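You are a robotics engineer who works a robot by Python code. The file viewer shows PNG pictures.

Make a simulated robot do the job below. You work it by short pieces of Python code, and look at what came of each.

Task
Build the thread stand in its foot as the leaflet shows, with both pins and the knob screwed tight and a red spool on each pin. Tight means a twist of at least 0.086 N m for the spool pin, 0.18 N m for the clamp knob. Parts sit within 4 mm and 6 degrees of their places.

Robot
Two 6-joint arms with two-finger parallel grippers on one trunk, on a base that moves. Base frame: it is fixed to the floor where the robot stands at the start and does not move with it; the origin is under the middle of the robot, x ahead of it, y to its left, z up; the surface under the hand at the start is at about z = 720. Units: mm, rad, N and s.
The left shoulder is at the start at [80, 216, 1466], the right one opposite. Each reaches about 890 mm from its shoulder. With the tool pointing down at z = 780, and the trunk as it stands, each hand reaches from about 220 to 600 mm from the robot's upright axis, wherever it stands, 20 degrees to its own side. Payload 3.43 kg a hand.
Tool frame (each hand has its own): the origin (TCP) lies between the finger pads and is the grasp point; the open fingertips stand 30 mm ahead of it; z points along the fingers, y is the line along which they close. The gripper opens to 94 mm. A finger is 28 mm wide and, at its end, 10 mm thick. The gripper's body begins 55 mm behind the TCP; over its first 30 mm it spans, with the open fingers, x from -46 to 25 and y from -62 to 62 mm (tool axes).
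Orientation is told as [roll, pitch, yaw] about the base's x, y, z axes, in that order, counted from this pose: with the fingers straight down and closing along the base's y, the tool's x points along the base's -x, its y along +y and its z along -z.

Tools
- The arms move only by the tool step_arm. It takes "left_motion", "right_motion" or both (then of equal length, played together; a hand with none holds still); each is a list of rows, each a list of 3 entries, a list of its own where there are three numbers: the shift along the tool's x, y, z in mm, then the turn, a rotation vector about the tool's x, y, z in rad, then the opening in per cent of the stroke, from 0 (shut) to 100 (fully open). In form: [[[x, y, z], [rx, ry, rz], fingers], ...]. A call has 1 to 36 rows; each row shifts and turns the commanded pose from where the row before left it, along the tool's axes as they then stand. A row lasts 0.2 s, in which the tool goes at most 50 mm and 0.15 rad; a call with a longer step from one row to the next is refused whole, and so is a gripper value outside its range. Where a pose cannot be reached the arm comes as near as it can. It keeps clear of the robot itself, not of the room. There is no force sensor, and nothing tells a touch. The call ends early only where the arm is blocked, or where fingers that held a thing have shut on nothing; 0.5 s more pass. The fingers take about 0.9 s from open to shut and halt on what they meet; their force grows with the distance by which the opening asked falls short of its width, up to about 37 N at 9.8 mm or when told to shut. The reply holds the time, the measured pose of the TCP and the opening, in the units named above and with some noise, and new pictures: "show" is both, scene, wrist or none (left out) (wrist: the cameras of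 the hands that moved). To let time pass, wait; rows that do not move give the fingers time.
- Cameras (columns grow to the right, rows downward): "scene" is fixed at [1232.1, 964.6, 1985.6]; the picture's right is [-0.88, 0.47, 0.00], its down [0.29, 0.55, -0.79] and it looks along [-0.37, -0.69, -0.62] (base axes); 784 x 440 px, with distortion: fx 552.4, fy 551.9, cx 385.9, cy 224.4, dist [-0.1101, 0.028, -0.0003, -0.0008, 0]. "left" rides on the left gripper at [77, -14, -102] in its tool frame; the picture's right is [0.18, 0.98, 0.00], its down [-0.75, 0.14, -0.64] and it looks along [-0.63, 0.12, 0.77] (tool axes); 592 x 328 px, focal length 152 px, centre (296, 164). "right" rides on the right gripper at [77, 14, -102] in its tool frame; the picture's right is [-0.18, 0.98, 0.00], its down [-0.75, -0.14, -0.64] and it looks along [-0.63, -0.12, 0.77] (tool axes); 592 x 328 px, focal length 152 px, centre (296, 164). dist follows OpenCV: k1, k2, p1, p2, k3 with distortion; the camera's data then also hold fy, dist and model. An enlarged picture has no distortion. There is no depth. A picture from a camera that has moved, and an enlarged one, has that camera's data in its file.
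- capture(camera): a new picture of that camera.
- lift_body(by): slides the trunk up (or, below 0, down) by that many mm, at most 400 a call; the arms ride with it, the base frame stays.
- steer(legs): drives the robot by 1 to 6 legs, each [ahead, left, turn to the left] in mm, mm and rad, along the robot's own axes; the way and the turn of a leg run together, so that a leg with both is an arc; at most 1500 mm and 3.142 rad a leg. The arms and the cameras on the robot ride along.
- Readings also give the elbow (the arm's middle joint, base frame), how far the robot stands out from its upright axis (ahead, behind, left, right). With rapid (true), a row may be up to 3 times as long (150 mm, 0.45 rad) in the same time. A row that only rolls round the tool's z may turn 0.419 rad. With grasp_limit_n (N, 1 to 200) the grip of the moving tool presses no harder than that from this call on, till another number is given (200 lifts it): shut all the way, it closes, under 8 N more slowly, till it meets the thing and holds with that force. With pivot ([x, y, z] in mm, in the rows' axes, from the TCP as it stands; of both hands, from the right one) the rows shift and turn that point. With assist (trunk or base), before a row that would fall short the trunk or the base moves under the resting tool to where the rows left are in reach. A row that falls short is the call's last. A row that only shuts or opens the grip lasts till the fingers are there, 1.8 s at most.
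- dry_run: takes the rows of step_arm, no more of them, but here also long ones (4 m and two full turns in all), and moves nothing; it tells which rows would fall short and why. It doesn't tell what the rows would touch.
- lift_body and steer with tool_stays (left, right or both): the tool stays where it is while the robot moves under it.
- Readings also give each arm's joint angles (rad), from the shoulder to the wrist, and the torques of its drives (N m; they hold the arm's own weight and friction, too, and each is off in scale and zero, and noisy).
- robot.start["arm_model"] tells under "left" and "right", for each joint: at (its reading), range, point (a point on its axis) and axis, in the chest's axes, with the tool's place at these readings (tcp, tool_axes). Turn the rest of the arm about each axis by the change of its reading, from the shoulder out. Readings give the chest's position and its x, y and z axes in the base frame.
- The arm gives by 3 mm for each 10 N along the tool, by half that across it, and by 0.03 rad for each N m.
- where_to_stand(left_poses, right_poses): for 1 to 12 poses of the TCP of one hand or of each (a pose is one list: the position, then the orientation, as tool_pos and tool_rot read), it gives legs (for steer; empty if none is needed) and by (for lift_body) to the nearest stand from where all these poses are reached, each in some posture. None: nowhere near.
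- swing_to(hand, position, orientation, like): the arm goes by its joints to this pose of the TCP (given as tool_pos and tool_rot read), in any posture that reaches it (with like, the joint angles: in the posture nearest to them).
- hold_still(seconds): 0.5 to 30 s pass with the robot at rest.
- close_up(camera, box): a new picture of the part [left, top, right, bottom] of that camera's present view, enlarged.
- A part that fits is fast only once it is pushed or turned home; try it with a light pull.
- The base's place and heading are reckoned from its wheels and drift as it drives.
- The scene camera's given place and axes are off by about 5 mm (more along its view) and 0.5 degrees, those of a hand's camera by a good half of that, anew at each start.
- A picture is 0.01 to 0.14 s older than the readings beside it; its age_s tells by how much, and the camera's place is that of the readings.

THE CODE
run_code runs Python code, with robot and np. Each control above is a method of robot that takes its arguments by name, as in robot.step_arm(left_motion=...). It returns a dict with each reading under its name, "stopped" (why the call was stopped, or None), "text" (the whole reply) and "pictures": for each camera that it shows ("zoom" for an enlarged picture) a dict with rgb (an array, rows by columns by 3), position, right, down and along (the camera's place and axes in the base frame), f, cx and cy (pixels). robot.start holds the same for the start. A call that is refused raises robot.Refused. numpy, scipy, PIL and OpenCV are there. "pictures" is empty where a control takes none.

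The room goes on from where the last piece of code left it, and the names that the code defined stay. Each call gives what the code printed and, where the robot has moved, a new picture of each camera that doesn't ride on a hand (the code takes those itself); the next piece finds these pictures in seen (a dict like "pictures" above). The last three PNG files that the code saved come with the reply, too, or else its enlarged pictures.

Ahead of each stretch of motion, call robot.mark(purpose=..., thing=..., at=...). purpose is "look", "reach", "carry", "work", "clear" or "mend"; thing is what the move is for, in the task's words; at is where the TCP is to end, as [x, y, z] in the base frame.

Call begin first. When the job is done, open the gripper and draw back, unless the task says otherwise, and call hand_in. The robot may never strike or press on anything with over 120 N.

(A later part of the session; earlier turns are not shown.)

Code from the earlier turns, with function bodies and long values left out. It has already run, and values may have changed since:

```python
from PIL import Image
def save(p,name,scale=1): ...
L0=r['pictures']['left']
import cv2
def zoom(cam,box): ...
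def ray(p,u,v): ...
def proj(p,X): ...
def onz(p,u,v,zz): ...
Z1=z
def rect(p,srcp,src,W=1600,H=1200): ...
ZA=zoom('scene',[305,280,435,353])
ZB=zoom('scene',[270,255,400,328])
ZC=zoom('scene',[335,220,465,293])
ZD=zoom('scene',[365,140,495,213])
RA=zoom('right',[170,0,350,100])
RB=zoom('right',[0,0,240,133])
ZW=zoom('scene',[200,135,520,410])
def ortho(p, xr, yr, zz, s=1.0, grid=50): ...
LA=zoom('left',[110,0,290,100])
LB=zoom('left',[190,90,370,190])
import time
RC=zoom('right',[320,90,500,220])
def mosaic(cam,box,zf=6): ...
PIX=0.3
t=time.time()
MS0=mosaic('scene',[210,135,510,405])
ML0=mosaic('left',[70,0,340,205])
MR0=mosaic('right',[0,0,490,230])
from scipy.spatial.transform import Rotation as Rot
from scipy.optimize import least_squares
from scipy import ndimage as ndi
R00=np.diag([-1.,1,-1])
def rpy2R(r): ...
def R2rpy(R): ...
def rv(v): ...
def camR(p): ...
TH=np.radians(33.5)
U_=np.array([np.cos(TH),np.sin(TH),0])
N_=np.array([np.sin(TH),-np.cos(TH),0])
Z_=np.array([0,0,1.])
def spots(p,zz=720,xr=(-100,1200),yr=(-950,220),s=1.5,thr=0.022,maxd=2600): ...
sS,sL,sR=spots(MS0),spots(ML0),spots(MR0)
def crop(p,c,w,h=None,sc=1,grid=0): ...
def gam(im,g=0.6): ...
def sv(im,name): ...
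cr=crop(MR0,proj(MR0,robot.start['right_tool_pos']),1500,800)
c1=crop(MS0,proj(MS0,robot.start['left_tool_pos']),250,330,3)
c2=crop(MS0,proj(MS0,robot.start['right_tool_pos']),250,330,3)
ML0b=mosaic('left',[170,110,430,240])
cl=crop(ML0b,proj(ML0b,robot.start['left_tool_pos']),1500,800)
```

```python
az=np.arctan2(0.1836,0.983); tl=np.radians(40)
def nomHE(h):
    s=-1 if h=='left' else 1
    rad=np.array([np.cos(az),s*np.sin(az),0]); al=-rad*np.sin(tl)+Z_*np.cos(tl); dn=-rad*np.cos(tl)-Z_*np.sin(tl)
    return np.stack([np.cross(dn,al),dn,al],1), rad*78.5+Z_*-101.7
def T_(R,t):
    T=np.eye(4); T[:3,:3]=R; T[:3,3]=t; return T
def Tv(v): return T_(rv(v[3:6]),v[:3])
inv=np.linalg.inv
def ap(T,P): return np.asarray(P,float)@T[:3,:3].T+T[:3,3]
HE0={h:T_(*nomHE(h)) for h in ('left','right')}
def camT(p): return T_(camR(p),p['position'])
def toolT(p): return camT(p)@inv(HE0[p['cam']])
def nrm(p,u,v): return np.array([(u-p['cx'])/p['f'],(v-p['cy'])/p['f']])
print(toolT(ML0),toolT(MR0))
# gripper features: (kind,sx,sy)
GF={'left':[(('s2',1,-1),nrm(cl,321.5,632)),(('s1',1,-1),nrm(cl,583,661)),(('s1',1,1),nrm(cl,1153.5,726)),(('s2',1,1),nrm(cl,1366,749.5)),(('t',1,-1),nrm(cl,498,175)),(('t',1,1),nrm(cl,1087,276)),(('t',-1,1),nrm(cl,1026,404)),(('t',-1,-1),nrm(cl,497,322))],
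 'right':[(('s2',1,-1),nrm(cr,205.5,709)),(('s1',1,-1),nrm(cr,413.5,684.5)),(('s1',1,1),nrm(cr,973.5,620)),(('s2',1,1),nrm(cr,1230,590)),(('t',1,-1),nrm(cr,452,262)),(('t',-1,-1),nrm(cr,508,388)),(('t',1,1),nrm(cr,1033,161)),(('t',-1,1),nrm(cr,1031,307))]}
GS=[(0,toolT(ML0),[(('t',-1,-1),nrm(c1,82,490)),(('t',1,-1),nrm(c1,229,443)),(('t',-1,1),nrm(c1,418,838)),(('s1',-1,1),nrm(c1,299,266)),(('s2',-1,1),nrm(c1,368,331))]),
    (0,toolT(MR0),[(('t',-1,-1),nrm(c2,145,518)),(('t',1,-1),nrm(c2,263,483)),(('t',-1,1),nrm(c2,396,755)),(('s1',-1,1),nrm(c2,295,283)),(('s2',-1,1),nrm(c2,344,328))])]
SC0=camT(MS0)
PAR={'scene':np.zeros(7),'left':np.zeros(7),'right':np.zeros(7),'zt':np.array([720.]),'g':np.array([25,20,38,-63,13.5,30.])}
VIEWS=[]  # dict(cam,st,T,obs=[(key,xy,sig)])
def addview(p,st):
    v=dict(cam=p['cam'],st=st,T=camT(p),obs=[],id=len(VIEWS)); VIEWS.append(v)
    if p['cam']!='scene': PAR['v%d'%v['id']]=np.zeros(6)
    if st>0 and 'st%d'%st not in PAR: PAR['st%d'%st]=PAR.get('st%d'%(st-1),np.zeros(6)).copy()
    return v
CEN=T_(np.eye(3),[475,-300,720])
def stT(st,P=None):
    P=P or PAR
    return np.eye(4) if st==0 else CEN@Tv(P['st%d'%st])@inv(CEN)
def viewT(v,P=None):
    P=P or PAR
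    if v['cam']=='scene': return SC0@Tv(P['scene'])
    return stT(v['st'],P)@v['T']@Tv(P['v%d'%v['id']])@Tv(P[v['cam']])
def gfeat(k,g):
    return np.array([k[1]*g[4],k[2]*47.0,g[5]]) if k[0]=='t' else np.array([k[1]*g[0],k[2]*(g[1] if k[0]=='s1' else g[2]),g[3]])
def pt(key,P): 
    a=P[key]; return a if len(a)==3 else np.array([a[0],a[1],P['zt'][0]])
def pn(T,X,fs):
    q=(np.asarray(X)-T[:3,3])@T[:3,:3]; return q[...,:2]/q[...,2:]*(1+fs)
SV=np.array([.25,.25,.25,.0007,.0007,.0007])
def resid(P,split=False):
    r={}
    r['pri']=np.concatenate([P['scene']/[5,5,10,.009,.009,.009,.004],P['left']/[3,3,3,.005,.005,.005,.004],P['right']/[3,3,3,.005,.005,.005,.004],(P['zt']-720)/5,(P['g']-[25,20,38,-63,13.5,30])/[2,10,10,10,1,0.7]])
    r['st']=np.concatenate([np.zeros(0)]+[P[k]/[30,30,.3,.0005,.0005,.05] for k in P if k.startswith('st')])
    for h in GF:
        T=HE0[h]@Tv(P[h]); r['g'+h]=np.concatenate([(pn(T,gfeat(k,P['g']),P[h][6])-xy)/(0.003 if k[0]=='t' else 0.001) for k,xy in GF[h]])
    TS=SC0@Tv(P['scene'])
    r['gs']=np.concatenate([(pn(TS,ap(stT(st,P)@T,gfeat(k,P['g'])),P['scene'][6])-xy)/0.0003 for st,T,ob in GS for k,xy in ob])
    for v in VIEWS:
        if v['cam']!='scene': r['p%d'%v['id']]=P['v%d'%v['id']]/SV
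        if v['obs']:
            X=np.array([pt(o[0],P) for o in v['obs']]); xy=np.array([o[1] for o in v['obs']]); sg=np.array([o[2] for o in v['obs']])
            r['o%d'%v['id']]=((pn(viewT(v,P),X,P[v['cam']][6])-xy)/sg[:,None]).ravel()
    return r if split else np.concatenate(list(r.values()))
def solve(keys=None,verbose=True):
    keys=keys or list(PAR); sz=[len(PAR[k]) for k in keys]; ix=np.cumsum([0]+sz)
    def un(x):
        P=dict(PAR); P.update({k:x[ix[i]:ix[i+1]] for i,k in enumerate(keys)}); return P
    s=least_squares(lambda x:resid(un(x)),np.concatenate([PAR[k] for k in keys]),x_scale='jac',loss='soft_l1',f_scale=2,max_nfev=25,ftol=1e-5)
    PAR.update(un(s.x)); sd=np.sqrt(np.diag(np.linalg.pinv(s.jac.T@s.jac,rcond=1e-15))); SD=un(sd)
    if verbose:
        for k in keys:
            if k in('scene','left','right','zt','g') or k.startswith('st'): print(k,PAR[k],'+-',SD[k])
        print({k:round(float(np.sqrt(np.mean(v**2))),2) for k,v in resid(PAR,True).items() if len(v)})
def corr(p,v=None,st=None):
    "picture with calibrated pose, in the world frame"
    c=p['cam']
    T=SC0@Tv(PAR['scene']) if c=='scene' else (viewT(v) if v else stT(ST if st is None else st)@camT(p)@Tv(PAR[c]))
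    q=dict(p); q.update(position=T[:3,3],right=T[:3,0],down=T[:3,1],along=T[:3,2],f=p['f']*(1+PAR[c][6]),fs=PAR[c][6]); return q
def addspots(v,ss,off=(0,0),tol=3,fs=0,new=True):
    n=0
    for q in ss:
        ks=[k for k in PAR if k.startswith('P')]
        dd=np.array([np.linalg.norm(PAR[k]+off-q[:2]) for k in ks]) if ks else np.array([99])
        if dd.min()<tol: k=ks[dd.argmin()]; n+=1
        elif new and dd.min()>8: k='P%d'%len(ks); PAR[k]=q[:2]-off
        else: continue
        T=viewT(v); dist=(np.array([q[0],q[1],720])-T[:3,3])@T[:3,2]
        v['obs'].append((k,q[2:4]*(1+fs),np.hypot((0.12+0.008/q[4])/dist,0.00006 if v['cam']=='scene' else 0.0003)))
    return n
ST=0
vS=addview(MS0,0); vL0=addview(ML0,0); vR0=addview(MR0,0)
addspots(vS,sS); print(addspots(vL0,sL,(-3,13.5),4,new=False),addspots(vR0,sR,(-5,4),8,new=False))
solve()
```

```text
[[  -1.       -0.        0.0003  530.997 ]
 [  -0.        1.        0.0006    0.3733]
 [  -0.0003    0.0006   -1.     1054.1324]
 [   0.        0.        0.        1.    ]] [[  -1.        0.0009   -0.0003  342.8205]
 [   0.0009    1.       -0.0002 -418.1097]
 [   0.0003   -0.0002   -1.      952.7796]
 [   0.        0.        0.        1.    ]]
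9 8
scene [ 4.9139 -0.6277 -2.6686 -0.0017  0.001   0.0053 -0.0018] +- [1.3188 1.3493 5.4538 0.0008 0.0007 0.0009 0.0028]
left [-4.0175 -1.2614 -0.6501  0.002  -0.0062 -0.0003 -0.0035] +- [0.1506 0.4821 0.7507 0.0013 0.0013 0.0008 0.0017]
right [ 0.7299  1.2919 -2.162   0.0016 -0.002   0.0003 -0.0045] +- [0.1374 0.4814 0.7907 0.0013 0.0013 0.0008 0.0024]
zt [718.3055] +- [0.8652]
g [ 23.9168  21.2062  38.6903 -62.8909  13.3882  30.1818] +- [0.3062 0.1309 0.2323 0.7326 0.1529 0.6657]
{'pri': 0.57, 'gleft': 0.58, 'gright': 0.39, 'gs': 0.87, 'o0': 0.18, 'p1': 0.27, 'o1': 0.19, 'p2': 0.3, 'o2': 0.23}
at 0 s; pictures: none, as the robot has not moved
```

```python
for p in (ZA,ZB,ZC,ZD,Z1,ZW): p['cam']='scene'
for p in (LA,LB): p['cam']='left'
for p in (RA,RB,RC): p['cam']='right'
def tri(*obs):
    A=0;b=0;L=[]
    for p,u,v in obs:
        d=ray(p,u,v); M=np.eye(3)-np.outer(d,d); A=A+M; b=b+M@p['position']; L.append((M,p['position']))
    X=np.linalg.solve(A,b); return X,[round(float(np.linalg.norm(M@(X-o))),2) for M,o in L]
def o2(p,u,v):
    q=corr(p,{'left':vL0,'right':vR0,'scene':None}[p['cam']]); return (q,u/2-0.25+PIX,v/2-0.25+PIX)
def un(X): return np.array([X@U_,X@N_,X[2]])
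def W(u,n,z): return U_*u+N_*n+Z_*z
def show(nm,*obs):
    X,e=tri(*obs); print(nm,X.round(1),'u,n',un(X)[:2].round(1),e); return X
for a,b in [((868,186),(175,50)),((943,212),(238,2)),((892,274),(344,151)),((815,249),(286,194)),((879,203),(211,66)),((914,216),(241,44)),((880,256),(308,137)),((846,244),(280,158)),((898,486),(573,265)),((686,411),(429,362))]:
    show('foot',o2(ZC,*a),o2(LA,*b))
show('spool1 top',o2(ZC,1083,360),o2(LA,741,381),o2(RC,852,388))
for nm,a,b in [('collar',(989,455),(610,333)),('collar',(1101,498),(672,313)),('collar',(1084,523),(678,329)),('collar',(971,477),(616,351)),('end-u',(1180,240),(527,143)),('end-u',(1247,264),(567,128)),('end+u',(808,770),(703,479)),('end+u',(872,798),(735,470)),
   ('sock',(415,744),(599,578)),('sock',(507,786),(638,567)),('sock',(587,682),(611,521)),('sock',(495,642),(570,535)),('ucollar',(931,60),(319,184)),('ucollar',(1034,99),(384,155)),('stud',(1021,56),(325,108)),('rack',(1301,375),(641,128)),('rack',(1025,786),(760,392))]:
    show(nm,o2(ZA,*a),o2(LB,*b))
show('dish hole',o2(ZD,549,386),o2(RB,556,212))
show('eye',o2(ZD,384,183),o2(RB,194,274))
show('ghole',o2(ZD,274,292),o2(RB,502,456))
show('stud top',o2(ZD,609,692),o2(RA,455,538))
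show('arm c1',o2(ZD,561,697),o2(RA,398,551));show('arm c2',o2(ZD,537,748),o2(RA,498,615))
q=corr(Z1)
for nm,uv in [('lf1',(352,434)),('lf2',(535,234)),('lf3',(208,378))]: X=onz(q,*uv,719); print(nm,X,un(X))
show('leaf top',(q,215,195),(corr(dict(L0,cam='left'),vL0),62,207))
for nm,uv,zz in [('pin1',(584,730),719),('pin2',(603,522),719),('knob',(304,500),719)]: X=onz(*o2(ZB,*uv),zz); print(nm,X,un(X))
```

```text
foot [ 465.3 -311.9  764.5] u,n [215.9 516.9] [0.14, 0.14]
foot [ 452.3 -290.7  764.8] u,n [216.7 492.1] [0.36, 0.36]
foot [ 479.2 -273.6  764.8] u,n [248.6 492.7] [0.36, 0.36]
foot [ 492.5 -294.8  763.8] u,n [248.  517.7] [0.38, 0.38]
foot [ 466.9 -302.9  765.3] u,n [222.2 510.3] [0.08, 0.08]
foot [ 460.8 -293.1  765.1] u,n [222.5 498.7] [0.19, 0.19]
foot [ 477.8 -283.   764.2] u,n [242.3 499.8] [0.23, 0.23]
foot [ 484.  -292.3  764.6] u,n [242.3 510.9] [0.03, 0.03]
foot [ 498.6 -235.2  722.6] u,n [286.  471.3] [0.04, 0.04]
foot [ 536.3 -292.   722.5] u,n [286.  539.5] [0.16, 0.16]
spool1 top [ 502.4 -137.1  845.5] u,n [343.3 391.6] [0.6, 0.68, 0.33]
collar [702.9 -16.7 750.6] u,n [576.9 401.9] [0.62, 0.62]
collar [685.9  10.1 752.3] u,n [577.6 370.2] [0.56, 0.56]
collar [693.6  14.6 752.1] u,n [586.5 370.7] [0.13, 0.13]
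collar [711.  -12.2 751.7] u,n [586.2 402.6] [0.02, 0.02]
end-u [621.8 -62.6 744.9] u,n [483.9 395.4] [1.03, 1.03]
end-u [611.6 -46.4 746.2] u,n [484.4 376.2] [0.6, 0.6]
end+u [786.1  44.5 744.6] u,n [680.1 396.8] [0.78, 0.78]
end+u [776.7  59.9 745.1] u,n [680.7 378.8] [0.57, 0.57]
sock [866.6  -2.2 749.7] u,n [721.4 480.1] [0.09, 0.09]
sock [852.9  19.1 749.8] u,n [721.7 454.8] [0.56, 0.56]
sock [822.   -0.8 748.8] u,n [685.1 454.4] [0.07, 0.07]
sock [836.4 -22.  749.2] u,n [685.3 480. ] [0.12, 0.12]
ucollar [ 651.6 -146.2  752.1] u,n [462.6 481.6] [0.06, 0.06]
ucollar [ 634.3 -119.6  752.2] u,n [462.9 449.8] [0.67, 0.67]
stud [ 623.8 -146.2  740.1] u,n [439.5 466.2] [0.6, 0.6]
rack [611.7 -16.7 732.6] u,n [500.8 351.5] [1.27, 1.27]
rack [736.5  64.1 729.9] u,n [649.5 353. ] [0.59, 0.59]
dish hole [ 213.8 -717.4  721.7] u,n [-217.7  716.2] [0.38, 0.38]
eye [ 205.4 -852.9  730.4] u,n [-299.5  824.6] [0.25, 0.25]
ghole [ 276.4 -805.5  730.4] u,n [-214.1  824.3] [0.59, 0.59]
stud top [ 307.9 -518.2  746.3] u,n [-29.2 602.1] [0.05, 0.05]
arm c1 [ 310.6 -542.9  729.5] u,n [-40.6 624.2] [0.44, 0.44]
arm c2 [ 332.8 -520.2  731. ] u,n [ -9.6 617.5] [0.5, 0.5]
lf1 [ 715.4944 -315.9625  719.    ] [422.2493 658.3845 719.    ]
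lf2 [ 364.0183 -540.4244  719.    ] [  5.2695 651.5674 719.    ]
lf3 [ 818.9158 -476.2222  719.    ] [420.0376 849.1048 719.    ]
leaf top [ 796.8 -438.1  980.6] u,n [422.6 805.1] [2.59, 2.59]
pin1 [ 872.6072 -151.039   719.    ] [644.2907 607.5735 719.    ]
pin2 [ 839.7703 -216.9461  719.    ] [580.5319 644.4086 719.    ]
knob [ 906.7844 -262.2248  719.    ] [611.4231 719.1534 719.    ]
at 0 s; pictures: none, as the robot has not moved
```

```python
def box(c,s): return ('box',np.array(c,float),np.array(s,float)/2)
def boxz(sx,sy,z0,z1,x=0,y=0): return box([x,y,(z0+z1)/2],[sx,sy,z1-z0])
def rectz(sx,sy,z,x=0,y=0): return ('rect',np.array([x,y,z],float),np.array([sx,sy,0.])/2)
def circ(r,z,x=0,y=0): return ('circ',np.array([x,y,z],float),r)
def cone(r0,r1,z0,z1,x=0,y=0): return ('cone',np.array([x,y,0.]),(r0,r1,z0,z1))
NS=14
def samples(T,prims,cpos):
    c=ap(inv(T),cpos); P=[];D=[]; tt=np.linspace(-.82,.82,NS); E=np.eye(3)
    for k,o,h in prims:
        if k in('box','rect'):
            for a in range(3 if k=='box' else 2):
                b,d=[(1,2),(0,2),(0,1)][a]
                for s1 in(-1,1):
                    for s2 in((-1,1) if k=='box' else (1,)):
                        P.append(o+E[b]*h[b]*s1+E[d]*h[d]*s2+tt[:,None]*E[a]*h[a]); D.append(np.tile(E[a],(NS,1)))
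        elif k=='circ':
            a=np.linspace(0,2*np.pi,48,endpoint=False); P.append(o+h*np.stack([np.cos(a),np.sin(a),0*a],1)); D.append(np.stack([-np.sin(a),np.cos(a),0*a],1))
        elif k=='cone':
            r0,r1,z0,z1=h; cc=c-o; rho=np.hypot(*cc[:2]); rz=r0+(r1-r0)*(cc[2]-z0)/(z1-z0); a0=np.arctan2(cc[1],cc[0]); da=np.arccos(np.clip(rz/rho,-1,1))
            for a in(a0+da,a0-da):
                e=np.array([np.cos(a),np.sin(a),0]); A=o+e*r0+Z_*z0; B=o+e*r1+Z_*z1
                P.append((A+B)/2+tt[:,None]*(B-A)/2); D.append(np.tile((B-A)/np.linalg.norm(B-A),(NS,1)))
    return ap(T,np.vstack(P)),np.vstack(D)@T[:3,:3].T
def visible(X,cpos,objs):
    vis=np.ones(len(X),bool)
    for T,prims in objs:
        Ti=inv(T); x=ap(Ti,X); c=ap(Ti,cpos); d=c-x; L=np.linalg.norm(d,axis=1); d=d/L[:,None]; d[np.abs(d)<1e-9]=1e-9
        for k,o,h in prims:
            if k=='box':
                hh=np.maximum(np.abs(h)-0.03,0); t1=(o-hh-x)/d; t2=(o+hh-x)/d
                tn=np.minimum(t1,t2).max(1); tf=np.maximum(t1,t2).min(1); vis&=~((tf>np.maximum(tn,0))&(tn<L))
            elif k=='cone':
                r0,r1,z0,z1=h; ts=np.concatenate([np.arange(0.2,10,0.3),np.arange(10,260,1.5)])
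                q=x[:,None]+d[:,None]*ts[None,:,None]-o
                ins=(q[...,2]>z0+.02)&(q[...,2]<z1-.02)&(np.hypot(q[...,0],q[...,1])<r0+(r1-r0)*(q[...,2]-z0)/(z1-z0)-0.05)&(ts[None]<L[:,None])
                vis&=~ins.any(1)
    return vis
def grip_prims(w):
    pr=[box([0,0,-100],[50,96,90]),box([0,0,-58],[36,w+32,22]),box([-35,0,-85],[22,42,45]),cone(40,45,-250,-120)]
    for s in(-1,1): pr+=[box([0,s*(w/2+5),15],[29,11,31]),box([0,s*(w/2+7),-22],[31,17,62])]
    return pr
def edge_search(p,uv,nn,rad):
    if '_b' not in p or p['_b'][0] is not p['rgb']: p['_b']=(p['rgb'],cv2.GaussianBlur(p['rgb'].astype(np.float32),(0,0),0.7))
    im=p['_b'][1]; ts=np.arange(-rad-1,rad+1.01,0.25); tg=np.stack([-nn[:,1],nn[:,0]],1); acc=0
    for k in(-2,-1,0,1,2):
        q=(uv[:,None]+nn[:,None]*ts[None,:,None]+tg[:,None]*k*0.7).astype(np.float32)
        acc=acc+cv2.remap(im,q[...,0],q[...,1],cv2.INTER_CUBIC)/5
    g=np.linalg.norm(acc[:,4:]-acc[:,:-4],axis=2)/np.sqrt(acc.mean((1,2))[:,None]/100+0.05); t=ts[2:-2]
    gm=g*np.exp(-0.5*(t/(1.0*rad))**2); pk=np.zeros_like(g,bool); pk[:,1:-1]=(g[:,1:-1]>=g[:,2:])&(g[:,1:-1]>=g[:,:-2])
    i=(gm*pk).argmax(1); return t[i],(g*pk)[np.arange(len(i)),i]*(acc.sum(2).min(1)>1)
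def fit(model,x0,sig,pics,rads=(6,4,2.5,2),occ=None,thr=3,verbose=True):
    "model(x,i)->list of (T,prims) for picture i; x dict; sig: dict of free params with prior sigma"
    keys=list(sig); x=dict(x0); v0=np.array([x0[k] for k in keys],float); sg=np.array([sig[k] for k in keys],float)
    def smp(x,i): 
        S=[samples(T,pr,pics[i]['position']) for T,pr in model(x,i)]; return np.vstack([s[0] for s in S]),np.vstack([s[1] for s in S])
    for rad in rads:
        data=[]
        for i,p in enumerate(pics):
            X,D=smp(x,i); uv=proj(p,X); t=proj(p,X+0.1*D)-uv; t/=np.linalg.norm(t,axis=1)[:,None]+1e-12; nn=np.stack([t[:,1],-t[:,0]],1)
            H,Wd=p['rgb'].shape[:2]
            ok=visible(X,p['position'],model(x,i)+(occ[i] if occ else []))&(uv[:,0]>8)&(uv[:,1]>8)&(uv[:,0]<Wd-8)&(uv[:,1]<H-8)&((X-p['position'])@p['along']>0)
            off,g=edge_search(p,uv,nn,rad*p.get('rs',1)); ok&=g>thr
            data.append((ok,(uv+nn*off[:,None])[ok],nn[ok]))
        def res(v,sp=False):
            y=dict(x); y.update(zip(keys,v))
            r=[(v-v0)/sg]+[((proj(p,smp(y,i)[0][data[i][0]])-data[i][1])*data[i][2]).sum(1)/(0.5*p.get('rs',1)) for i,p in enumerate(pics)]
            if sp: return r
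            return np.concatenate([r[0]*2]+[np.sign(a)*np.sqrt(2*np.log1p(a*a/2)) for a in r[1:]])
        s=least_squares(res,np.array([x[k] for k in keys],float),x_scale=sg,max_nfev=25); x.update(zip(keys,s.x))
    sd=2*np.sqrt(np.diag(inv(s.jac.T@s.jac)))
    if verbose:
        print('  '.join('%s=%.*f(%.*f)'%(k,4 if sig[k]<0.3 else 2,x[k],4 if sig[k]<0.3 else 2,e) for k,e in zip(keys,sd)))
        print('   n, inliers:',[(len(a),int((abs(a)<2).sum())) for a in res(s.x,True)[1:]])
    return x
def overlay(p,objs,size=700,occ=[],g=0.8,cen=None,wpx=None,draw=True,asp=1.0):
    X=np.vstack([samples(T,pr,p['position'])[0] for T,pr in objs]); ok=visible(X,p['position'],objs+occ)&((X-p['position'])@p['along']>0); uv=proj(p,X[ok])
    H,Wd=p['rgb'].shape[:2]; uc=np.clip(uv,0,[Wd,H]); lo,hi=uc.min(0),uc.max(0)
    w=wpx or max((hi-lo)/[1,asp])*1.15+16; q=crop(p,(lo+hi)/2 if cen is None else proj(p,cen),w,w*asp,size/w)
    im=np.zeros((int(size*asp),size,3),np.uint8); a=gam(q['rgb'],g)[:im.shape[0],:size]; im[:a.shape[0],:a.shape[1]]=a
    if draw:
        for u,v in proj(q,X[ok]):
            if abs(u)<5000 and abs(v)<5000: cv2.circle(im,(int(u*16),int(v*16)),18,(0,255,0),-1,cv2.LINE_AA,4)
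    return im
def Rz(a): return rv([0,0,a])
S0,cL0,cR0=corr(MS0),corr(ML0,vL0),corr(MR0,vR0)
occ0=[[],[(toolT(ML0),grip_prims(94))],[(toolT(MR0),grip_prims(94)),(T_(np.eye(3),[502.4,-137.1,719]),[cone(36,27,0,126)])]]
def m_foot(x,i=0): return [(T_(Rz(x['a']),[x['x'],x['y'],0]),[boxz(x['sx'],x['sy'],x['zp'],x['zt']),rectz(x['hx'],x['hy'],x['zt']),rectz(x['px'],x['py'],x['zp'])])]
FOOT=fit(m_foot,dict(x=472.3,y=-292.8,a=TH-0.015,sx=32,sy=25,zp=722.5,zt=764.7,hx=20,hy=12,px=108,py=68),dict(x=2,y=2,a=.05,sx=2,sy=2,zp=2,zt=2,hx=2,hy=2,px=3,py=3),[S0,cL0,cR0],occ=occ0,rads=(4,3,2))
RH=np.array([[0,0,1.],[1,0,0],[0,1,0]]) # post z -> +x, post x -> +y, post y -> up
def lp_prims(x): return [boxz(x['w'],x['t'],-x['l0']+x['ch'],x['l1']-x['ch']),boxz(x['cw'],x['ct'],-x['cl']/2,x['cl']/2),rectz(x['w']-2*x['cs'],x['t']-2*x['cs'],x['l1']),rectz(x['w']-2*x['cs'],x['t']-2*x['cs'],-x['l0'])]
def m_lp(x,i=0): return [(T_(Rz(x['a'])@RH,[x['x'],x['y'],x['z']]),lp_prims(x))]
LP=fit(m_lp,dict(x=698.3,y=-1,z=739,a=TH-0.01,w=20,t=13,l0=98,l1=99,ch=3,cs=1,cw=32,ct=25,cl=9),dict(x=2,y=2,z=2,a=.05,w=2,t=2,l0=3,l1=3,cw=2,ct=2,cl=2),[S0,cL0,cR0],occ=occ0,rads=(4,3,2))
sv(np.hstack([overlay(p,m_foot(FOOT),750,o) for p,o in zip([S0,cL0],occ0)]),'a.png')
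sv(np.hstack([overlay(p,m_lp(LP),750,o,asp=1.3) for p,o in zip([S0,cL0],occ0)]),'b.png')
T=m_lp(LP)[0][0]
sv(np.vstack([np.hstack([overlay(p,m_lp(LP),500,cen=ap(T,[0,0,e]),wpx=80,draw=False,g=1.5) for p in [S0,cL0,cR0]]) for e in(-96,96)]),'c.png')
```

```text
x=472.35(0.03)  y=-293.11(0.08)  a=0.5806(0.0018)  sx=32.52(0.06)  sy=24.63(0.09)  zp=724.30(0.13)  zt=764.38(0.11)  hx=20.40(0.08)  hy=12.38(0.12)  px=108.91(0.16)  py=69.20(0.17)
   n, inliers: [(232, 227), (206, 199), (23, 11)]
x=699.05(0.06)  y=-1.28(0.04)  z=740.06(0.08)  a=0.5800(0.0005)  w=19.90(0.08)  t=11.31(0.19)  l0=99.87(0.09)  l1=99.82(0.12)  cw=31.58(0.08)  ct=23.32(0.18)  cl=9.44(0.13)
   n, inliers: [(280, 259), (290, 247), (205, 179)]
at 0 s; pictures: a.png, b.png, c.png
```

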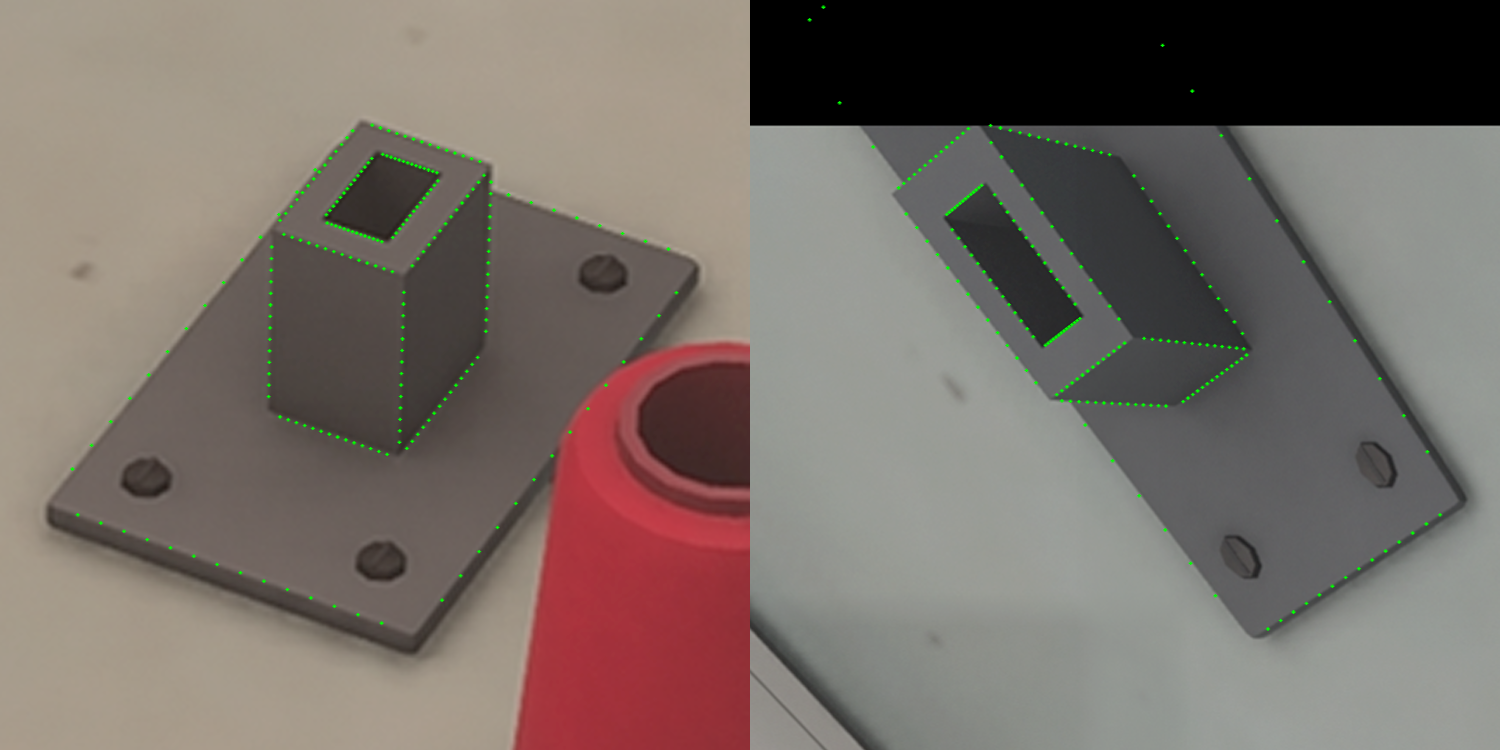

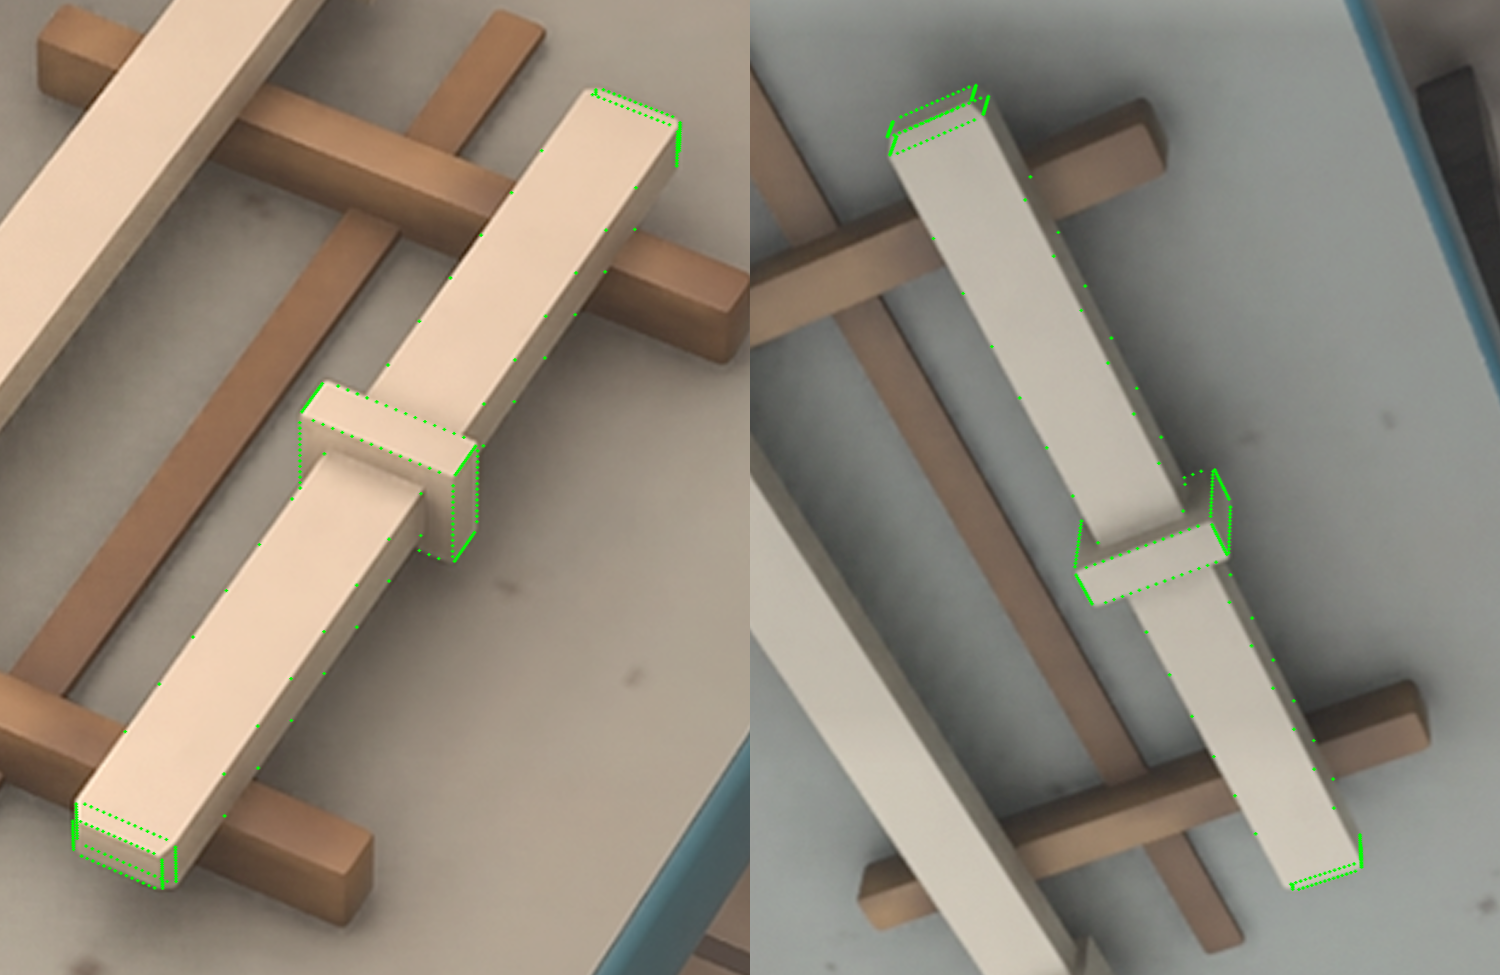

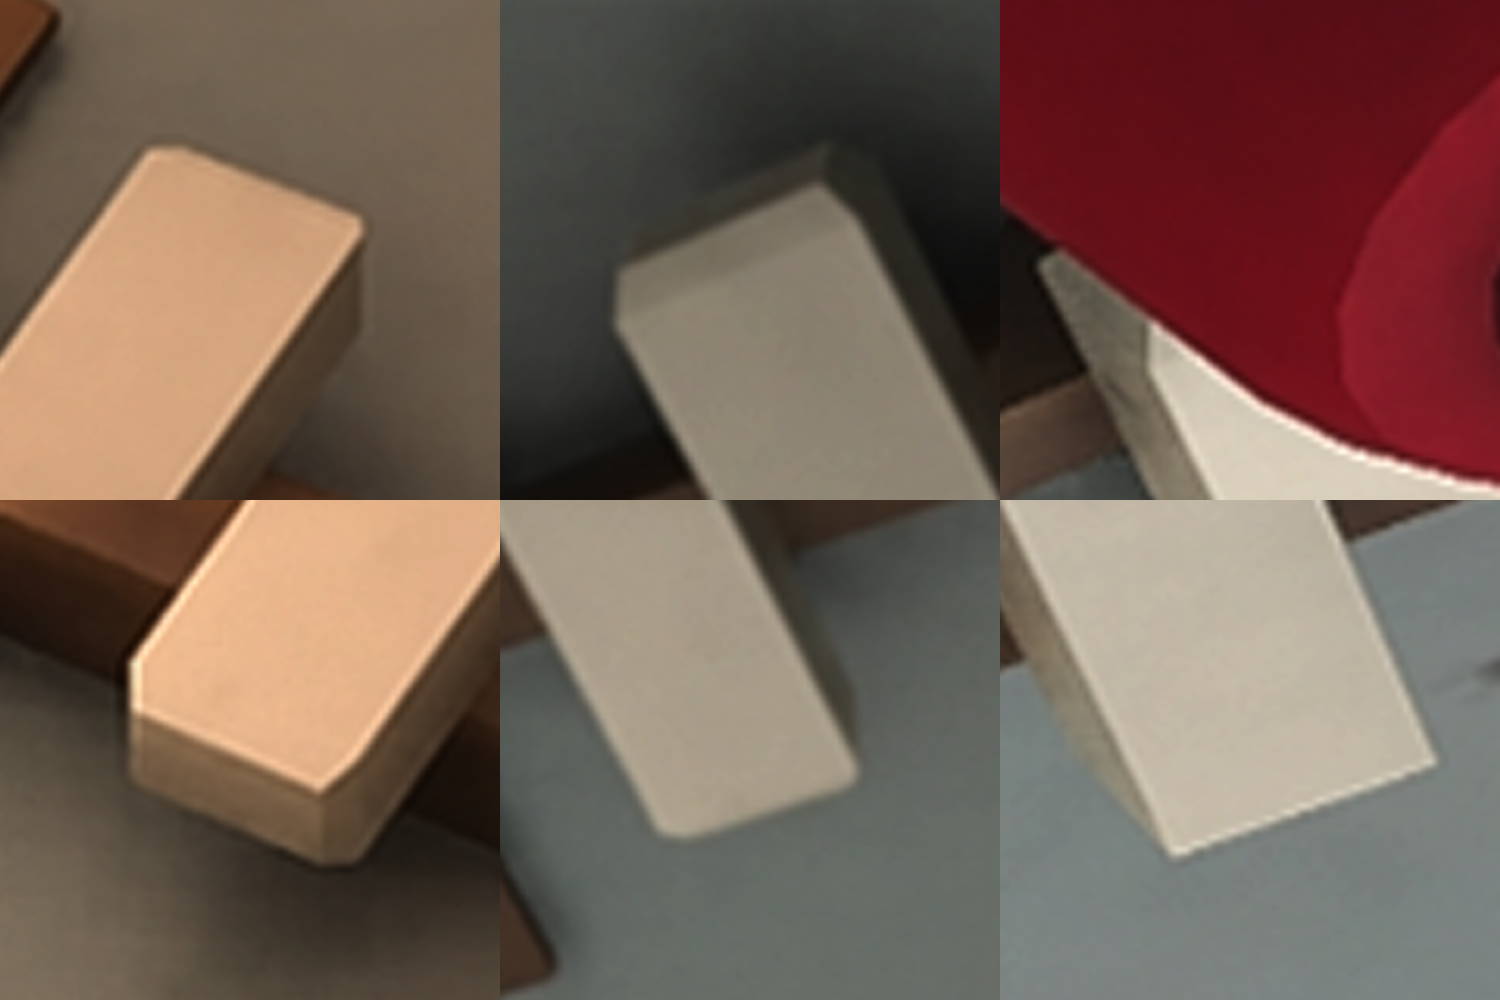

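```python
LP.update(ch=4,cs=1.7)
ZT=719.3
def up_prims(x): return [boxz(x['sw'],x['st'],0,x['sl']),rectz(20.5,12.5,0),boxz(20,12,x['sl'],x['c0']),boxz(32,24,x['c0'],x['c1']),boxz(20,12,x['c1'],x['te']-4),rectz(16.6,8.6,x['te']),cone(3,3,x['te'],x['se']-1.5),circ(1.8,x['se'])]
def m_up(x,i=0): return [(T_(Rz(x['a']+np.pi)@RH,[x['x'],x['y'],x['z']]),up_prims(x))]
UP=fit(m_up,dict(x=859.8,y=8.4,z=740,a=.58,sw=25.5,st=17.5,sl=36,c0=258.5,c1=265,te=276,se=288),dict(x=2,y=2,z=1,a=.05,sw=2,st=2,sl=3,c0=5,c1=5,te=5,se=5),[S0,cL0,cR0],occ=occ0,rads=(8,6,4,3,2))
UP=fit(m_up,dict(UP,c0=252,c1=259,te=270,se=284),dict(x=2,y=2,z=1,a=.05,sw=2,st=2,sl=3,c0=5,c1=5,te=5,se=5),[S0,cL0,cR0],occ=occ0,rads=(4,3,2))
T=m_up(UP)[0][0]
ims=[overlay(p,m_up(UP),400,o,cen=ap(T,[0,0,e]),wpx=130) for e in(15,265) for p,o in zip([S0,cL0],occ0)]
def pin_prims(x): return [cone(x['R'],x['R'],0,x['h1']),circ(x['R'],0),circ(x['R'],x['h1']),cone(x['R'],x['r'],x['h1'],x['h2']),circ(x['r'],x['h2']),cone(x['r'],x['r'],x['h2'],x['H']-4),circ(x['r'],x['H']-4),circ(x['r2'],x['H'])]
def m_pins(x,i=0): return [(T_(np.eye(3),[x['x'+k],x['y'+k],ZT]),pin_prims(x)) for k in '12']
def hz(q,u,v,xy):
    d=ray(q,u,v); t=((np.array(xy)-q['position'][:2])@d[:2])/(d[:2]@d[:2]); return q['position']+t*d
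print(hz(*o2(ZB,555,454),(872.6,-151)),hz(*o2(ZB,301,445),(906.8,-262.2)))
PIN=fit(m_pins,dict(x1=872.6,y1=-151,x2=839.8,y2=-217,R=13.5,h1=16,h2=25,r=6,H=hz(*o2(ZB,555,454),(872.6,-151))[2]-ZT,r2=3.5),dict(x1=3,y1=3,x2=3,y2=3,R=2,h1=4,h2=4,r=1,H=5,r2=1),[S0])
def knob_prims(x): return [cone(x['R'],x['R'],0,x['h1']),circ(x['R'],0),circ(x['R'],x['h1']),cone(x['R'],x['r'],x['h1'],x['H']),circ(x['r'],x['H'])]
def m_knob(x,i=0): return [(T_(np.eye(3),[x['x'],x['y'],ZT]),knob_prims(x))]
KNOB=fit(m_knob,dict(x=906.8,y=-262.2,R=17,h1=16,r=13,H=21),dict(x=3,y=3,R=2,h1=4,r=2,H=4),[S0],thr=2)
def spool_prims(x): return [cone(x['R'],x['r'],x['h0'],x['h1']),circ(x['r'],x['h1']),cone(x['r'],x['ro'],x['h1'],x['H']-4),circ(x['ro'],x['H']),circ(x['ri'],x['H']),circ(x['rb'],0),cone(x['rb'],x['R'],4,x['h0'])]
def m_sp(x,i=0): return [(T_(np.eye(3),[x['x'+k],x['y'+k],ZT]),spool_prims(x)) for k in '12']
X2=onz(*o2(ZB,1015,57),845.5); print(X2)
occ1=[[],occ0[1],occ0[2][:1]]
SP=fit(m_sp,dict(x1=502.4,y1=-137.1,x2=X2[0],y2=X2[1],R=35,r=26,h0=15,h1=117,H=126,ro=17.5,ri=15,rb=28),dict(x1=3,y1=3,x2=3,y2=3,R=2,r=2,h0=5,h1=4,H=4,ro=2,ri=2,rb=3),[S0,cL0,cR0],occ=occ1)
ims+=[overlay(S0,m_pins(PIN),400),overlay(S0,m_knob(KNOB),400),overlay(S0,m_sp(SP)[:1],400),overlay(S0,m_sp(SP)[1:],400)]
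def dish_prims(x): return [circ(x['R'],x['H']),circ(x['Ri'],x['H']),circ(x['rh'],x['zf']),circ(x['R'],0),cone(x['R'],x['R'],0,x['zf'])]
def m_dish(x,i=0): return [(T_(np.eye(3),[x['x'],x['y'],ZT]),dish_prims(x))]
D1=fit(m_dish,dict(x=213.8,y=-717.4,R=41.5,Ri=39,H=14,rh=3.4,zf=2.5),dict(x=2,y=2,R=2,Ri=2,H=3,rh=1,zf=2),[S0,cR0],occ=[[(toolT(MR0),grip_prims(94))],[]],thr=6)
def sa_prims(x): return [boxz(x['L'],x['w'],0,x['t']),boxz(x['hl'],x['w'],x['t'],x['hh']),rectz(x['hx'],x['hy'],x['hh'])]+[q for s in(-1,1) for q in (cone(3,3,x['t'],x['sh']-1.5,s*x['d']),circ(1.9,x['sh'],s*x['d']))]
def m_sa(x,i=0): return [(T_(Rz(x['a']),[x['x'],x['y'],ZT]),sa_prims(x))]
Xh=onz(*o2(RA,590,207),740); a=np.arctan2(-518.2-Xh[1],307.9-Xh[0]); print(Xh,a,np.hypot(-518.2-Xh[1],307.9-Xh[0]))
SA=fit(m_sa,dict(x=Xh[0],y=Xh[1],a=a,L=208,w=32,t=12,hl=40,hh=21,hx=20.5,hy=12.5,sh=27,d=85),dict(x=3,y=3,a=.05,L=5,w=2,t=2,hl=3,hh=4,hx=1,hy=1,sh=2,d=3),[S0,cR0],occ=[[(toolT(ML0),grip_prims(94))],[]])
def ga_prims(x): return [boxz(x['L'],x['w'],0,x['t']),rectz(x['hx'],x['hy'],x['t'])]+[q for s in(-1,1) for q in (circ(x['re'],x['t'],s*x['d']),circ(2.5,x['t'],s*x['d']))]
def m_ga(x,i=0): return [(T_(Rz(x['a']),[x['x'],x['y'],ZT]),ga_prims(x))]
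GA=fit(m_ga,dict(x=276.4,y=-805.5,a=.585,L=208,w=24,t=12,hx=20.5,hy=12.5,re=6.5,d=85),dict(x=3,y=3,a=.05,L=5,w=2,t=2,hx=1,hy=1,re=1,d=3),[S0,cR0])
ims+=[overlay(S0,m_dish(D1),400),overlay(cR0,m_dish(D1),400),overlay(cR0,m_sa(SA),400),overlay(cR0,m_ga(GA),400)]
def grid(ims,n): 
    ims=ims+[ims[0]*0]*(-len(ims)%n); return np.vstack([np.hstack(ims[i:i+n]) for i in range(0,len(ims),n)])
sv(grid(ims,4),'a.png')
```

```text
x=859.79(0.06)  y=8.40(0.08)  z=739.91(0.08)  a=0.5804(0.0003)  sw=26.73(0.11)  st=18.72(0.19)  sl=35.96(0.13)  c0=259.36(0.11)  c1=263.10(0.13)  te=274.82(0.12)  se=283.31(0.12)
   n, inliers: [(377, 322), (430, 357), (8, 8)]
x=859.80(0.05)  y=8.43(0.07)  z=739.97(0.07)  a=0.5802(0.0003)  sw=26.74(0.11)  st=18.67(0.18)  sl=35.97(0.12)  c0=251.87(0.10)  c1=259.48(0.10)  te=270.90(0.10)  se=283.35(0.11)
   n, inliers: [(436, 397), (482, 434), (9, 9)]
[ 871.8359 -150.7565  818.8733] [ 905.4713 -261.8511  739.3641]
x1=872.34(0.07)  y1=-150.93(0.17)  x2=839.99(0.08)  y2=-216.30(0.18)  R=13.14(0.07)  h1=14.86(0.22)  h2=22.72(0.24)  r=5.86(0.05)  H=99.88(0.19)  r2=3.40(0.07)
   n, inliers: [(436, 400)]
x=906.62(0.09)  y=-262.93(0.23)  R=16.32(0.08)  h1=15.34(0.30)  r=12.05(0.10)  H=19.63(0.25)
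   n, inliers: [(167, 159)]
[ 720.4159 -201.8958  845.5   ]
x1=503.50(0.03)  y1=-136.50(0.04)  x2=721.21(0.07)  y2=-201.22(0.07)  R=35.54(0.09)  r=26.25(0.06)  h0=10.66(0.56)  h1=117.35(0.15)  H=126.70(0.05)  ro=17.26(0.04)  ri=14.63(0.04)  rb=30.30(0.09)
   n, inliers: [(392, 264), (226, 179), (184, 101)]
x=213.65(0.05)  y=-717.85(0.21)  R=41.89(0.06)  Ri=39.93(0.04)  H=11.45(0.22)  rh=3.49(0.04)  zf=1.55(0.23)
   n, inliers: [(174, 108), (127, 122)]
[ 247.8543 -458.4014  740.    ] -0.7833366157881122 84.74293792126801
x=248.05(0.04)  y=-458.11(0.09)  a=-0.7857(0.0010)  L=209.08(0.23)  w=31.92(0.10)  t=10.88(0.25)  hl=40.01(0.10)  hh=22.86(0.55)  hx=20.67(0.09)  hy=12.70(0.09)  sh=27.05(0.17)  d=84.80(0.09)
   n, inliers: [(116, 107), (299, 289)]
x=276.36(0.02)  y=-805.65(0.15)  a=0.5811(0.0005)  L=209.88(0.11)  w=24.15(0.13)  t=11.27(0.12)  hx=20.64(0.09)  hy=12.55(0.17)  re=6.96(0.03)  d=84.96(0.05)
   n, inliers: [(243, 231), (374, 356)]
at 0 s; pictures: a.png
```

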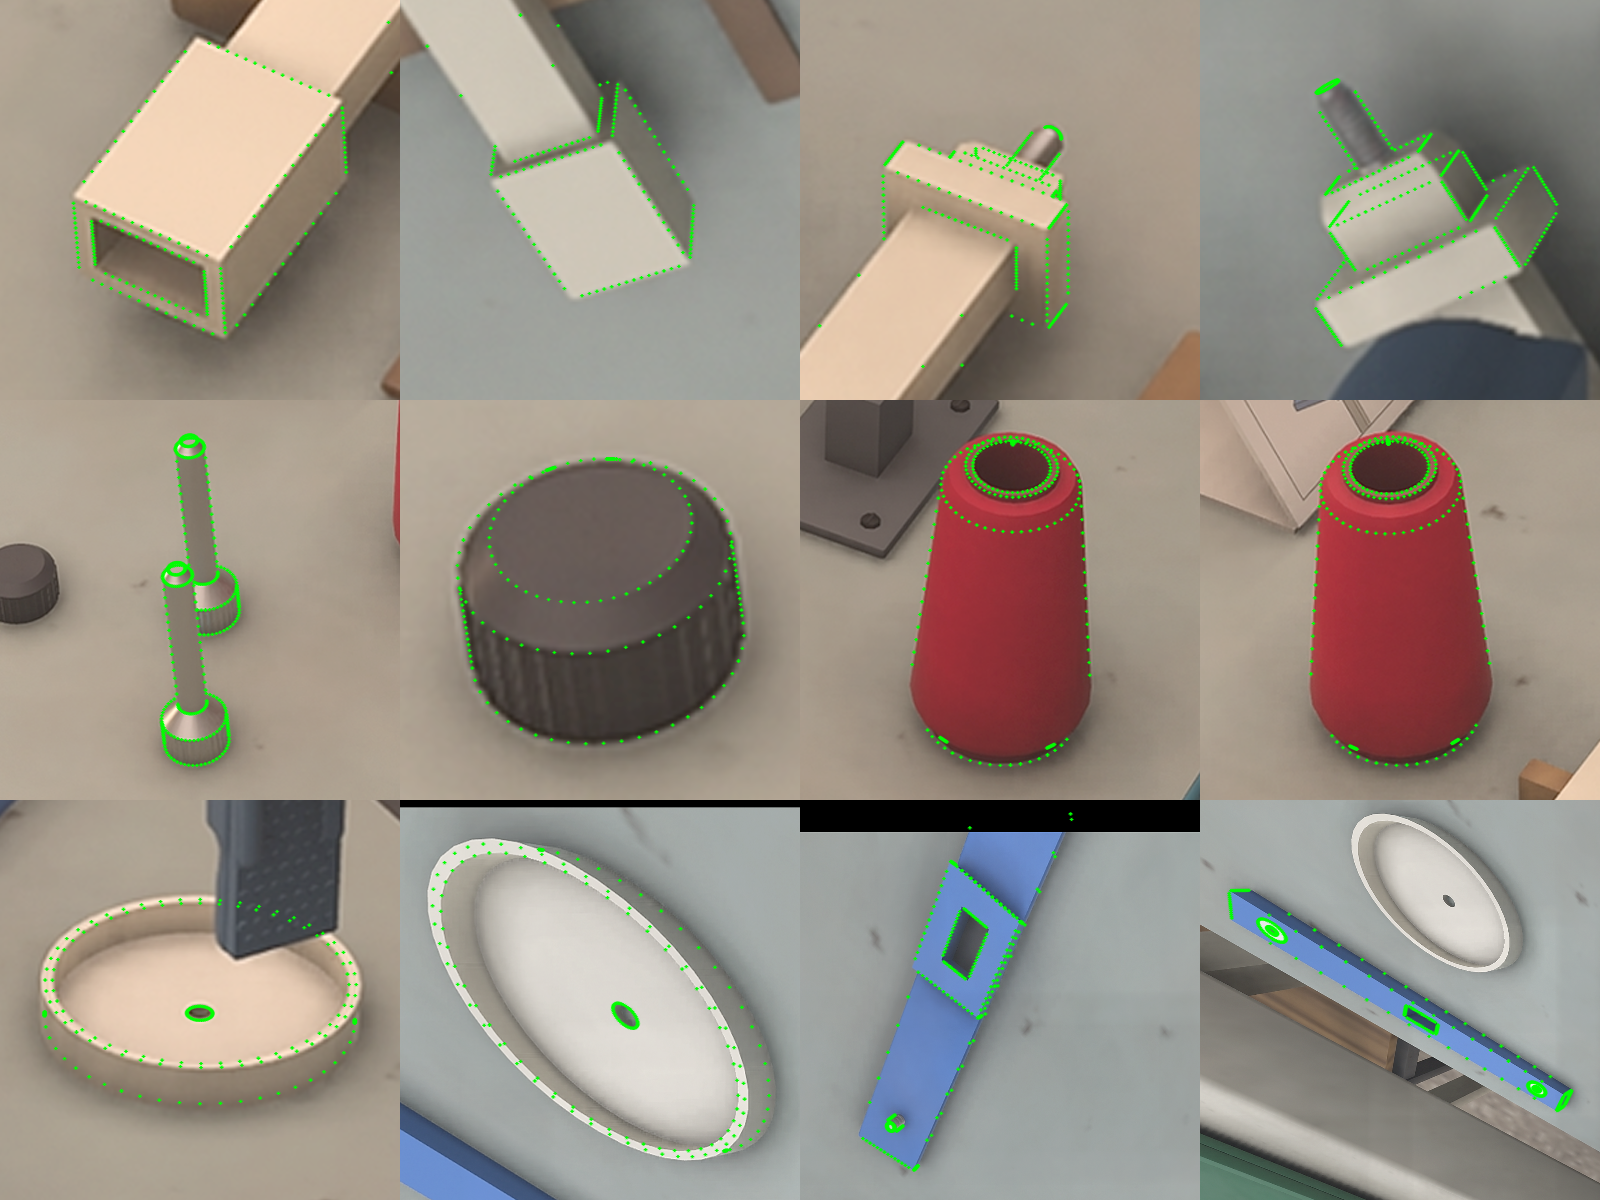

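```python
TH=0.5805; U_=np.array([np.cos(TH),np.sin(TH),0]); N_=np.array([np.sin(TH),-np.cos(TH),0])
p=zoom('scene',[380,230,720,440]); p['cam']='scene'
for nm,a,b in [('anchor',(511,350),(626,573)),('ball',(470,480),(750,740))]:
    for zz in (100,130,250,300,350): print(nm,zz,onz(*o2(p,*a),zz).round(),onz(*o2(p,*b),zz).round())
print('leg',un(onz(*o2(p,485,310),0)))
p=zoom('scene',[420,0,784,240]); p['cam']='scene'
for uv in [(812,190),(880,190),(640,650),(690,640)]:
    q,u,v=o2(p,*uv); d=ray(q,u,v); print(uv,[(q['position']+d*(y-q['position'][1])/d[1]).round() for y in(-150,-100,-50,0)])
for nm,X in [('foot',FOOT),('lp',LP),('up',UP),('knob',KNOB),('d1',D1),('sa',SA),('ga',GA)]: print(nm,un(np.array([X['x'],X['y'],0])).round(1))
print('edge',un(onz(*o2(LB,922,578),ZT)),un(onz(*o2(LA,995,0),ZT)))
AM=robot.start['arm_model']
def fk(h,q):
    m=AM[h]; T=np.eye(4); pts=[]
    for i in range(7):
        pts.append(ap(T,m['point'][i]))
        if i==2: continue
        a=np.array(m['axis'][i]); a=a/np.linalg.norm(a); R=rv(a*(q[i]-m['at'][i])); o=np.array(m['point'][i]); T=T@T_(R,o-R@o)
    return T@T_(np.array(m['tool_axes']).T,m['tcp']),pts
JI=[0,1,3,4,5,6]
def ik(h,Tc,q0):
    rg=np.array(AM[h]['range'])[JI]
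    def f(v):
        T,_=fk(h,np.insert(v,2,0)); return np.concatenate([T[:3,3]-Tc[:3,3],200*Rot.from_matrix(T[:3,:3].T@Tc[:3,:3]).as_rotvec()])
    s=least_squares(f,np.array(q0)[JI],method='lm'); return np.insert(s.x,2,0),np.linalg.norm(s.fun),np.minimum(s.x-rg[:,0],rg[:,1]-s.x).min()
def chestT(u,n,psi,z): return T_(Rz(TH-np.pi/2+psi),W(u,n,z))
def Rtool(xdir,tilt=0):
    "tool down with its x along horizontal xdir, then fingers tilted toward xdir by tilt (negative: away from it)"
    x=np.array(xdir,float); x/=np.linalg.norm(x); R=np.stack([x,np.cross(-Z_,x),-Z_],1); return R@rv([0,tilt,0])
d2r=np.radians
QL=np.array([0,0.1,0,1.5,0,-1.6,0]); 
def chk(h,C,nm,R,P):
    q,e,m=ik(h,inv(C)@T_(R,P),QL); print(h,nm,q.round(2),'err %.1f margin %.2f'%(e,m),'elbow',un(ap(C,fk(h,q)[1][3])).round())
for zc in (1466,1390):
    C=chestT(150,140,0,zc); print(zc)
    chk('left',C,'lp pick',Rtool(U_,d2r(30)),W(605,387,756))
    chk('left',C,'lp ins',Rtool(-N_,d2r(-60)),W(230,490,801))
    chk('left',C,'up pick',Rtool(U_,d2r(40)),W(603,467,754))
    chk('left',C,'up ins',Rtool(-N_,d2r(-50)),W(230,490,1060))
    chk('left',C,'pin',Rtool(-N_),W(644,608,815))
    chk('left',C,'pin+',Rtool(-N_),W(315,505,980))
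    chk('right',C,'sa',Rtool(-N_),W(-46,519,752))
    chk('right',C,'sa+',Rtool(U_),W(185,505,980))
    chk('right',C,'d1',Rtool(-N_),W(-218,716,752))
    chk('right',C,'d1+',Rtool(U_),W(145,505,920))
```

```text
anchor 100 [   9. -311.  100.] [ 89.  -7. 100.]
anchor 130 [  29. -291.  130.] [107.   9. 130.]
anchor 250 [ 106. -209.  250.] [180.  71. 250.]
anchor 300 [ 138. -175.  300.] [210.  97. 300.]
anchor 350 [ 171. -142.  350.] [240. 122. 350.]
ball 100 [ 160. -181.  100.] [108. 203. 100.]
ball 130 [ 177. -163.  130.] [126. 215. 130.]
ball 250 [245. -90. 250.] [197. 264. 250.]
ball 300 [273. -59. 300.] [227. 284. 300.]
ball 350 [302. -29. 350.] [256. 304. 350.]
leg [-300.8094  337.0223    0.    ]
(812, 190) [array([ -74., -150., 1415.]), array([ -16., -100., 1441.]), array([  43.,  -50., 1467.]), array([ 101.,    0., 1492.])]
(880, 190) [array([-158., -150., 1401.]), array([ -96., -100., 1427.]), array([ -34.,  -50., 1453.]), array([  28.,    0., 1480.])]
(640, 650) [array([  14., -150.,  979.]), array([  68., -100., 1024.]), array([ 122.,  -50., 1069.]), array([ 177.,    0., 1114.])]
(690, 640) [array([ -53., -150.,  970.]), array([   5., -100., 1016.]), array([  62.,  -50., 1061.]), array([ 119.,    0., 1107.])]
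foot [234.2 504.1   0. ]
lp [583.8 384.5   0. ]
up [723.6 464.5   0. ]
knob [613.9 717.1   0. ]
d1 [-215.   717.4    0. ]
sa [-43.8 519.1   0. ]
ga [-210.8  825.2    0. ]
edge [826.8657 308.3553 719.3   ] [290.0029 306.7141 719.3   ]
1466
left lp pick [ 0.69 -0.25  0.    1.37 -0.54 -0.84 -1.95] err 0.0 margin 0.90 elbow [ 332.  179. 1106.]
left lp ins [-0.97 -0.32  0.    1.3  -1.37 -0.82  1.91] err 0.0 margin 0.83 elbow [ 431.  175. 1111.]
left up pick [ 0.4  -0.07  0.    1.11 -0.83 -0.92 -1.49] err 0.0 margin 1.08 elbow [ 371.  231. 1102.]
left up ins [-0.88 -0.49  0.    2.37 -0.66 -1.3   0.86] err 0.0 margin 0.19 elbow [ 471.  132. 1128.]
left pin [ 0.62  0.44  0.    0.82 -0.   -1.26 -0.62] err 0.0 margin 0.75 elbow [ 475.  372. 1154.]
left pin+ [-0.18 -0.15  0.    2.1   0.   -1.95  0.18] err 0.0 margin 0.06 elbow [ 369.  201. 1102.]
right sa [-0.07 -0.06  0.    1.28  0.   -1.22  0.07] err 0.0 margin 0.79 elbow [ -65.  235. 1102.]
right sa+ [-0.72  0.09  0.    1.84  0.   -1.93  2.29] err 0.0 margin 0.08 elbow [ -20.  272. 1109.]
right d1 [ 0.3   0.67  0.    0.22  0.   -0.79 -0.3 ] err 35.6 margin 0.18 elbow [-140.  463. 1206.]
right d1+ [-0.64 -0.    0.    1.76  0.   -1.75  2.21] err 0.0 margin 0.25 elbow [ -45.  248. 1104.]
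1390
left lp pick [ 0.69 -0.34  0.    1.7  -0.46 -1.06 -2.09] err 0.0 margin 0.81 elbow [ 311.  153. 1036.]
left lp ins [-0.97 -0.44  0.    1.66 -1.17 -0.89  1.61] err 0.0 margin 0.71 elbow [ 466.  151. 1047.]
left up pick [ 0.4  -0.18  0.    1.5  -0.72 -1.12 -1.71] err 0.0 margin 0.89 elbow [ 354.  193. 1027.]
left up ins [-0.88 -0.4   0.    2.57 -0.63 -1.53  0.68] err 0.0 margin -0.01 elbow [ 447.  152. 1041.]
left pin [ 0.62  0.36  0.    1.2  -0.   -1.55 -0.62] err 0.0 margin 0.46 elbow [ 459.  351. 1063.]
left pin+ [-0.18 -0.07  0.    2.27  0.   -2.21  0.18] err 0.0 margin -0.20 elbow [ 364.  232. 1026.]
right sa [-0.07 -0.14  0.    1.6   0.   -1.47  0.07] err 0.0 margin 0.54 elbow [ -66.  208. 1026.]
right sa+ [-0.72  0.16  0.    2.    0.   -2.16  2.29] err 0.0 margin -0.16 elbow [  -3.  291. 1039.]
right d1 [ 0.3   0.63  0.    0.52  0.   -1.15 -0.3 ] err 0.0 margin 0.49 elbow [-137.  453. 1120.]
right d1+ [-0.64  0.03  0.    1.96  0.   -1.99  2.21] err 0.0 margin 0.02 elbow [ -36.  260. 1029.]
at 0 s; pictures: 095_zoom.png, 096_zoom.png
```

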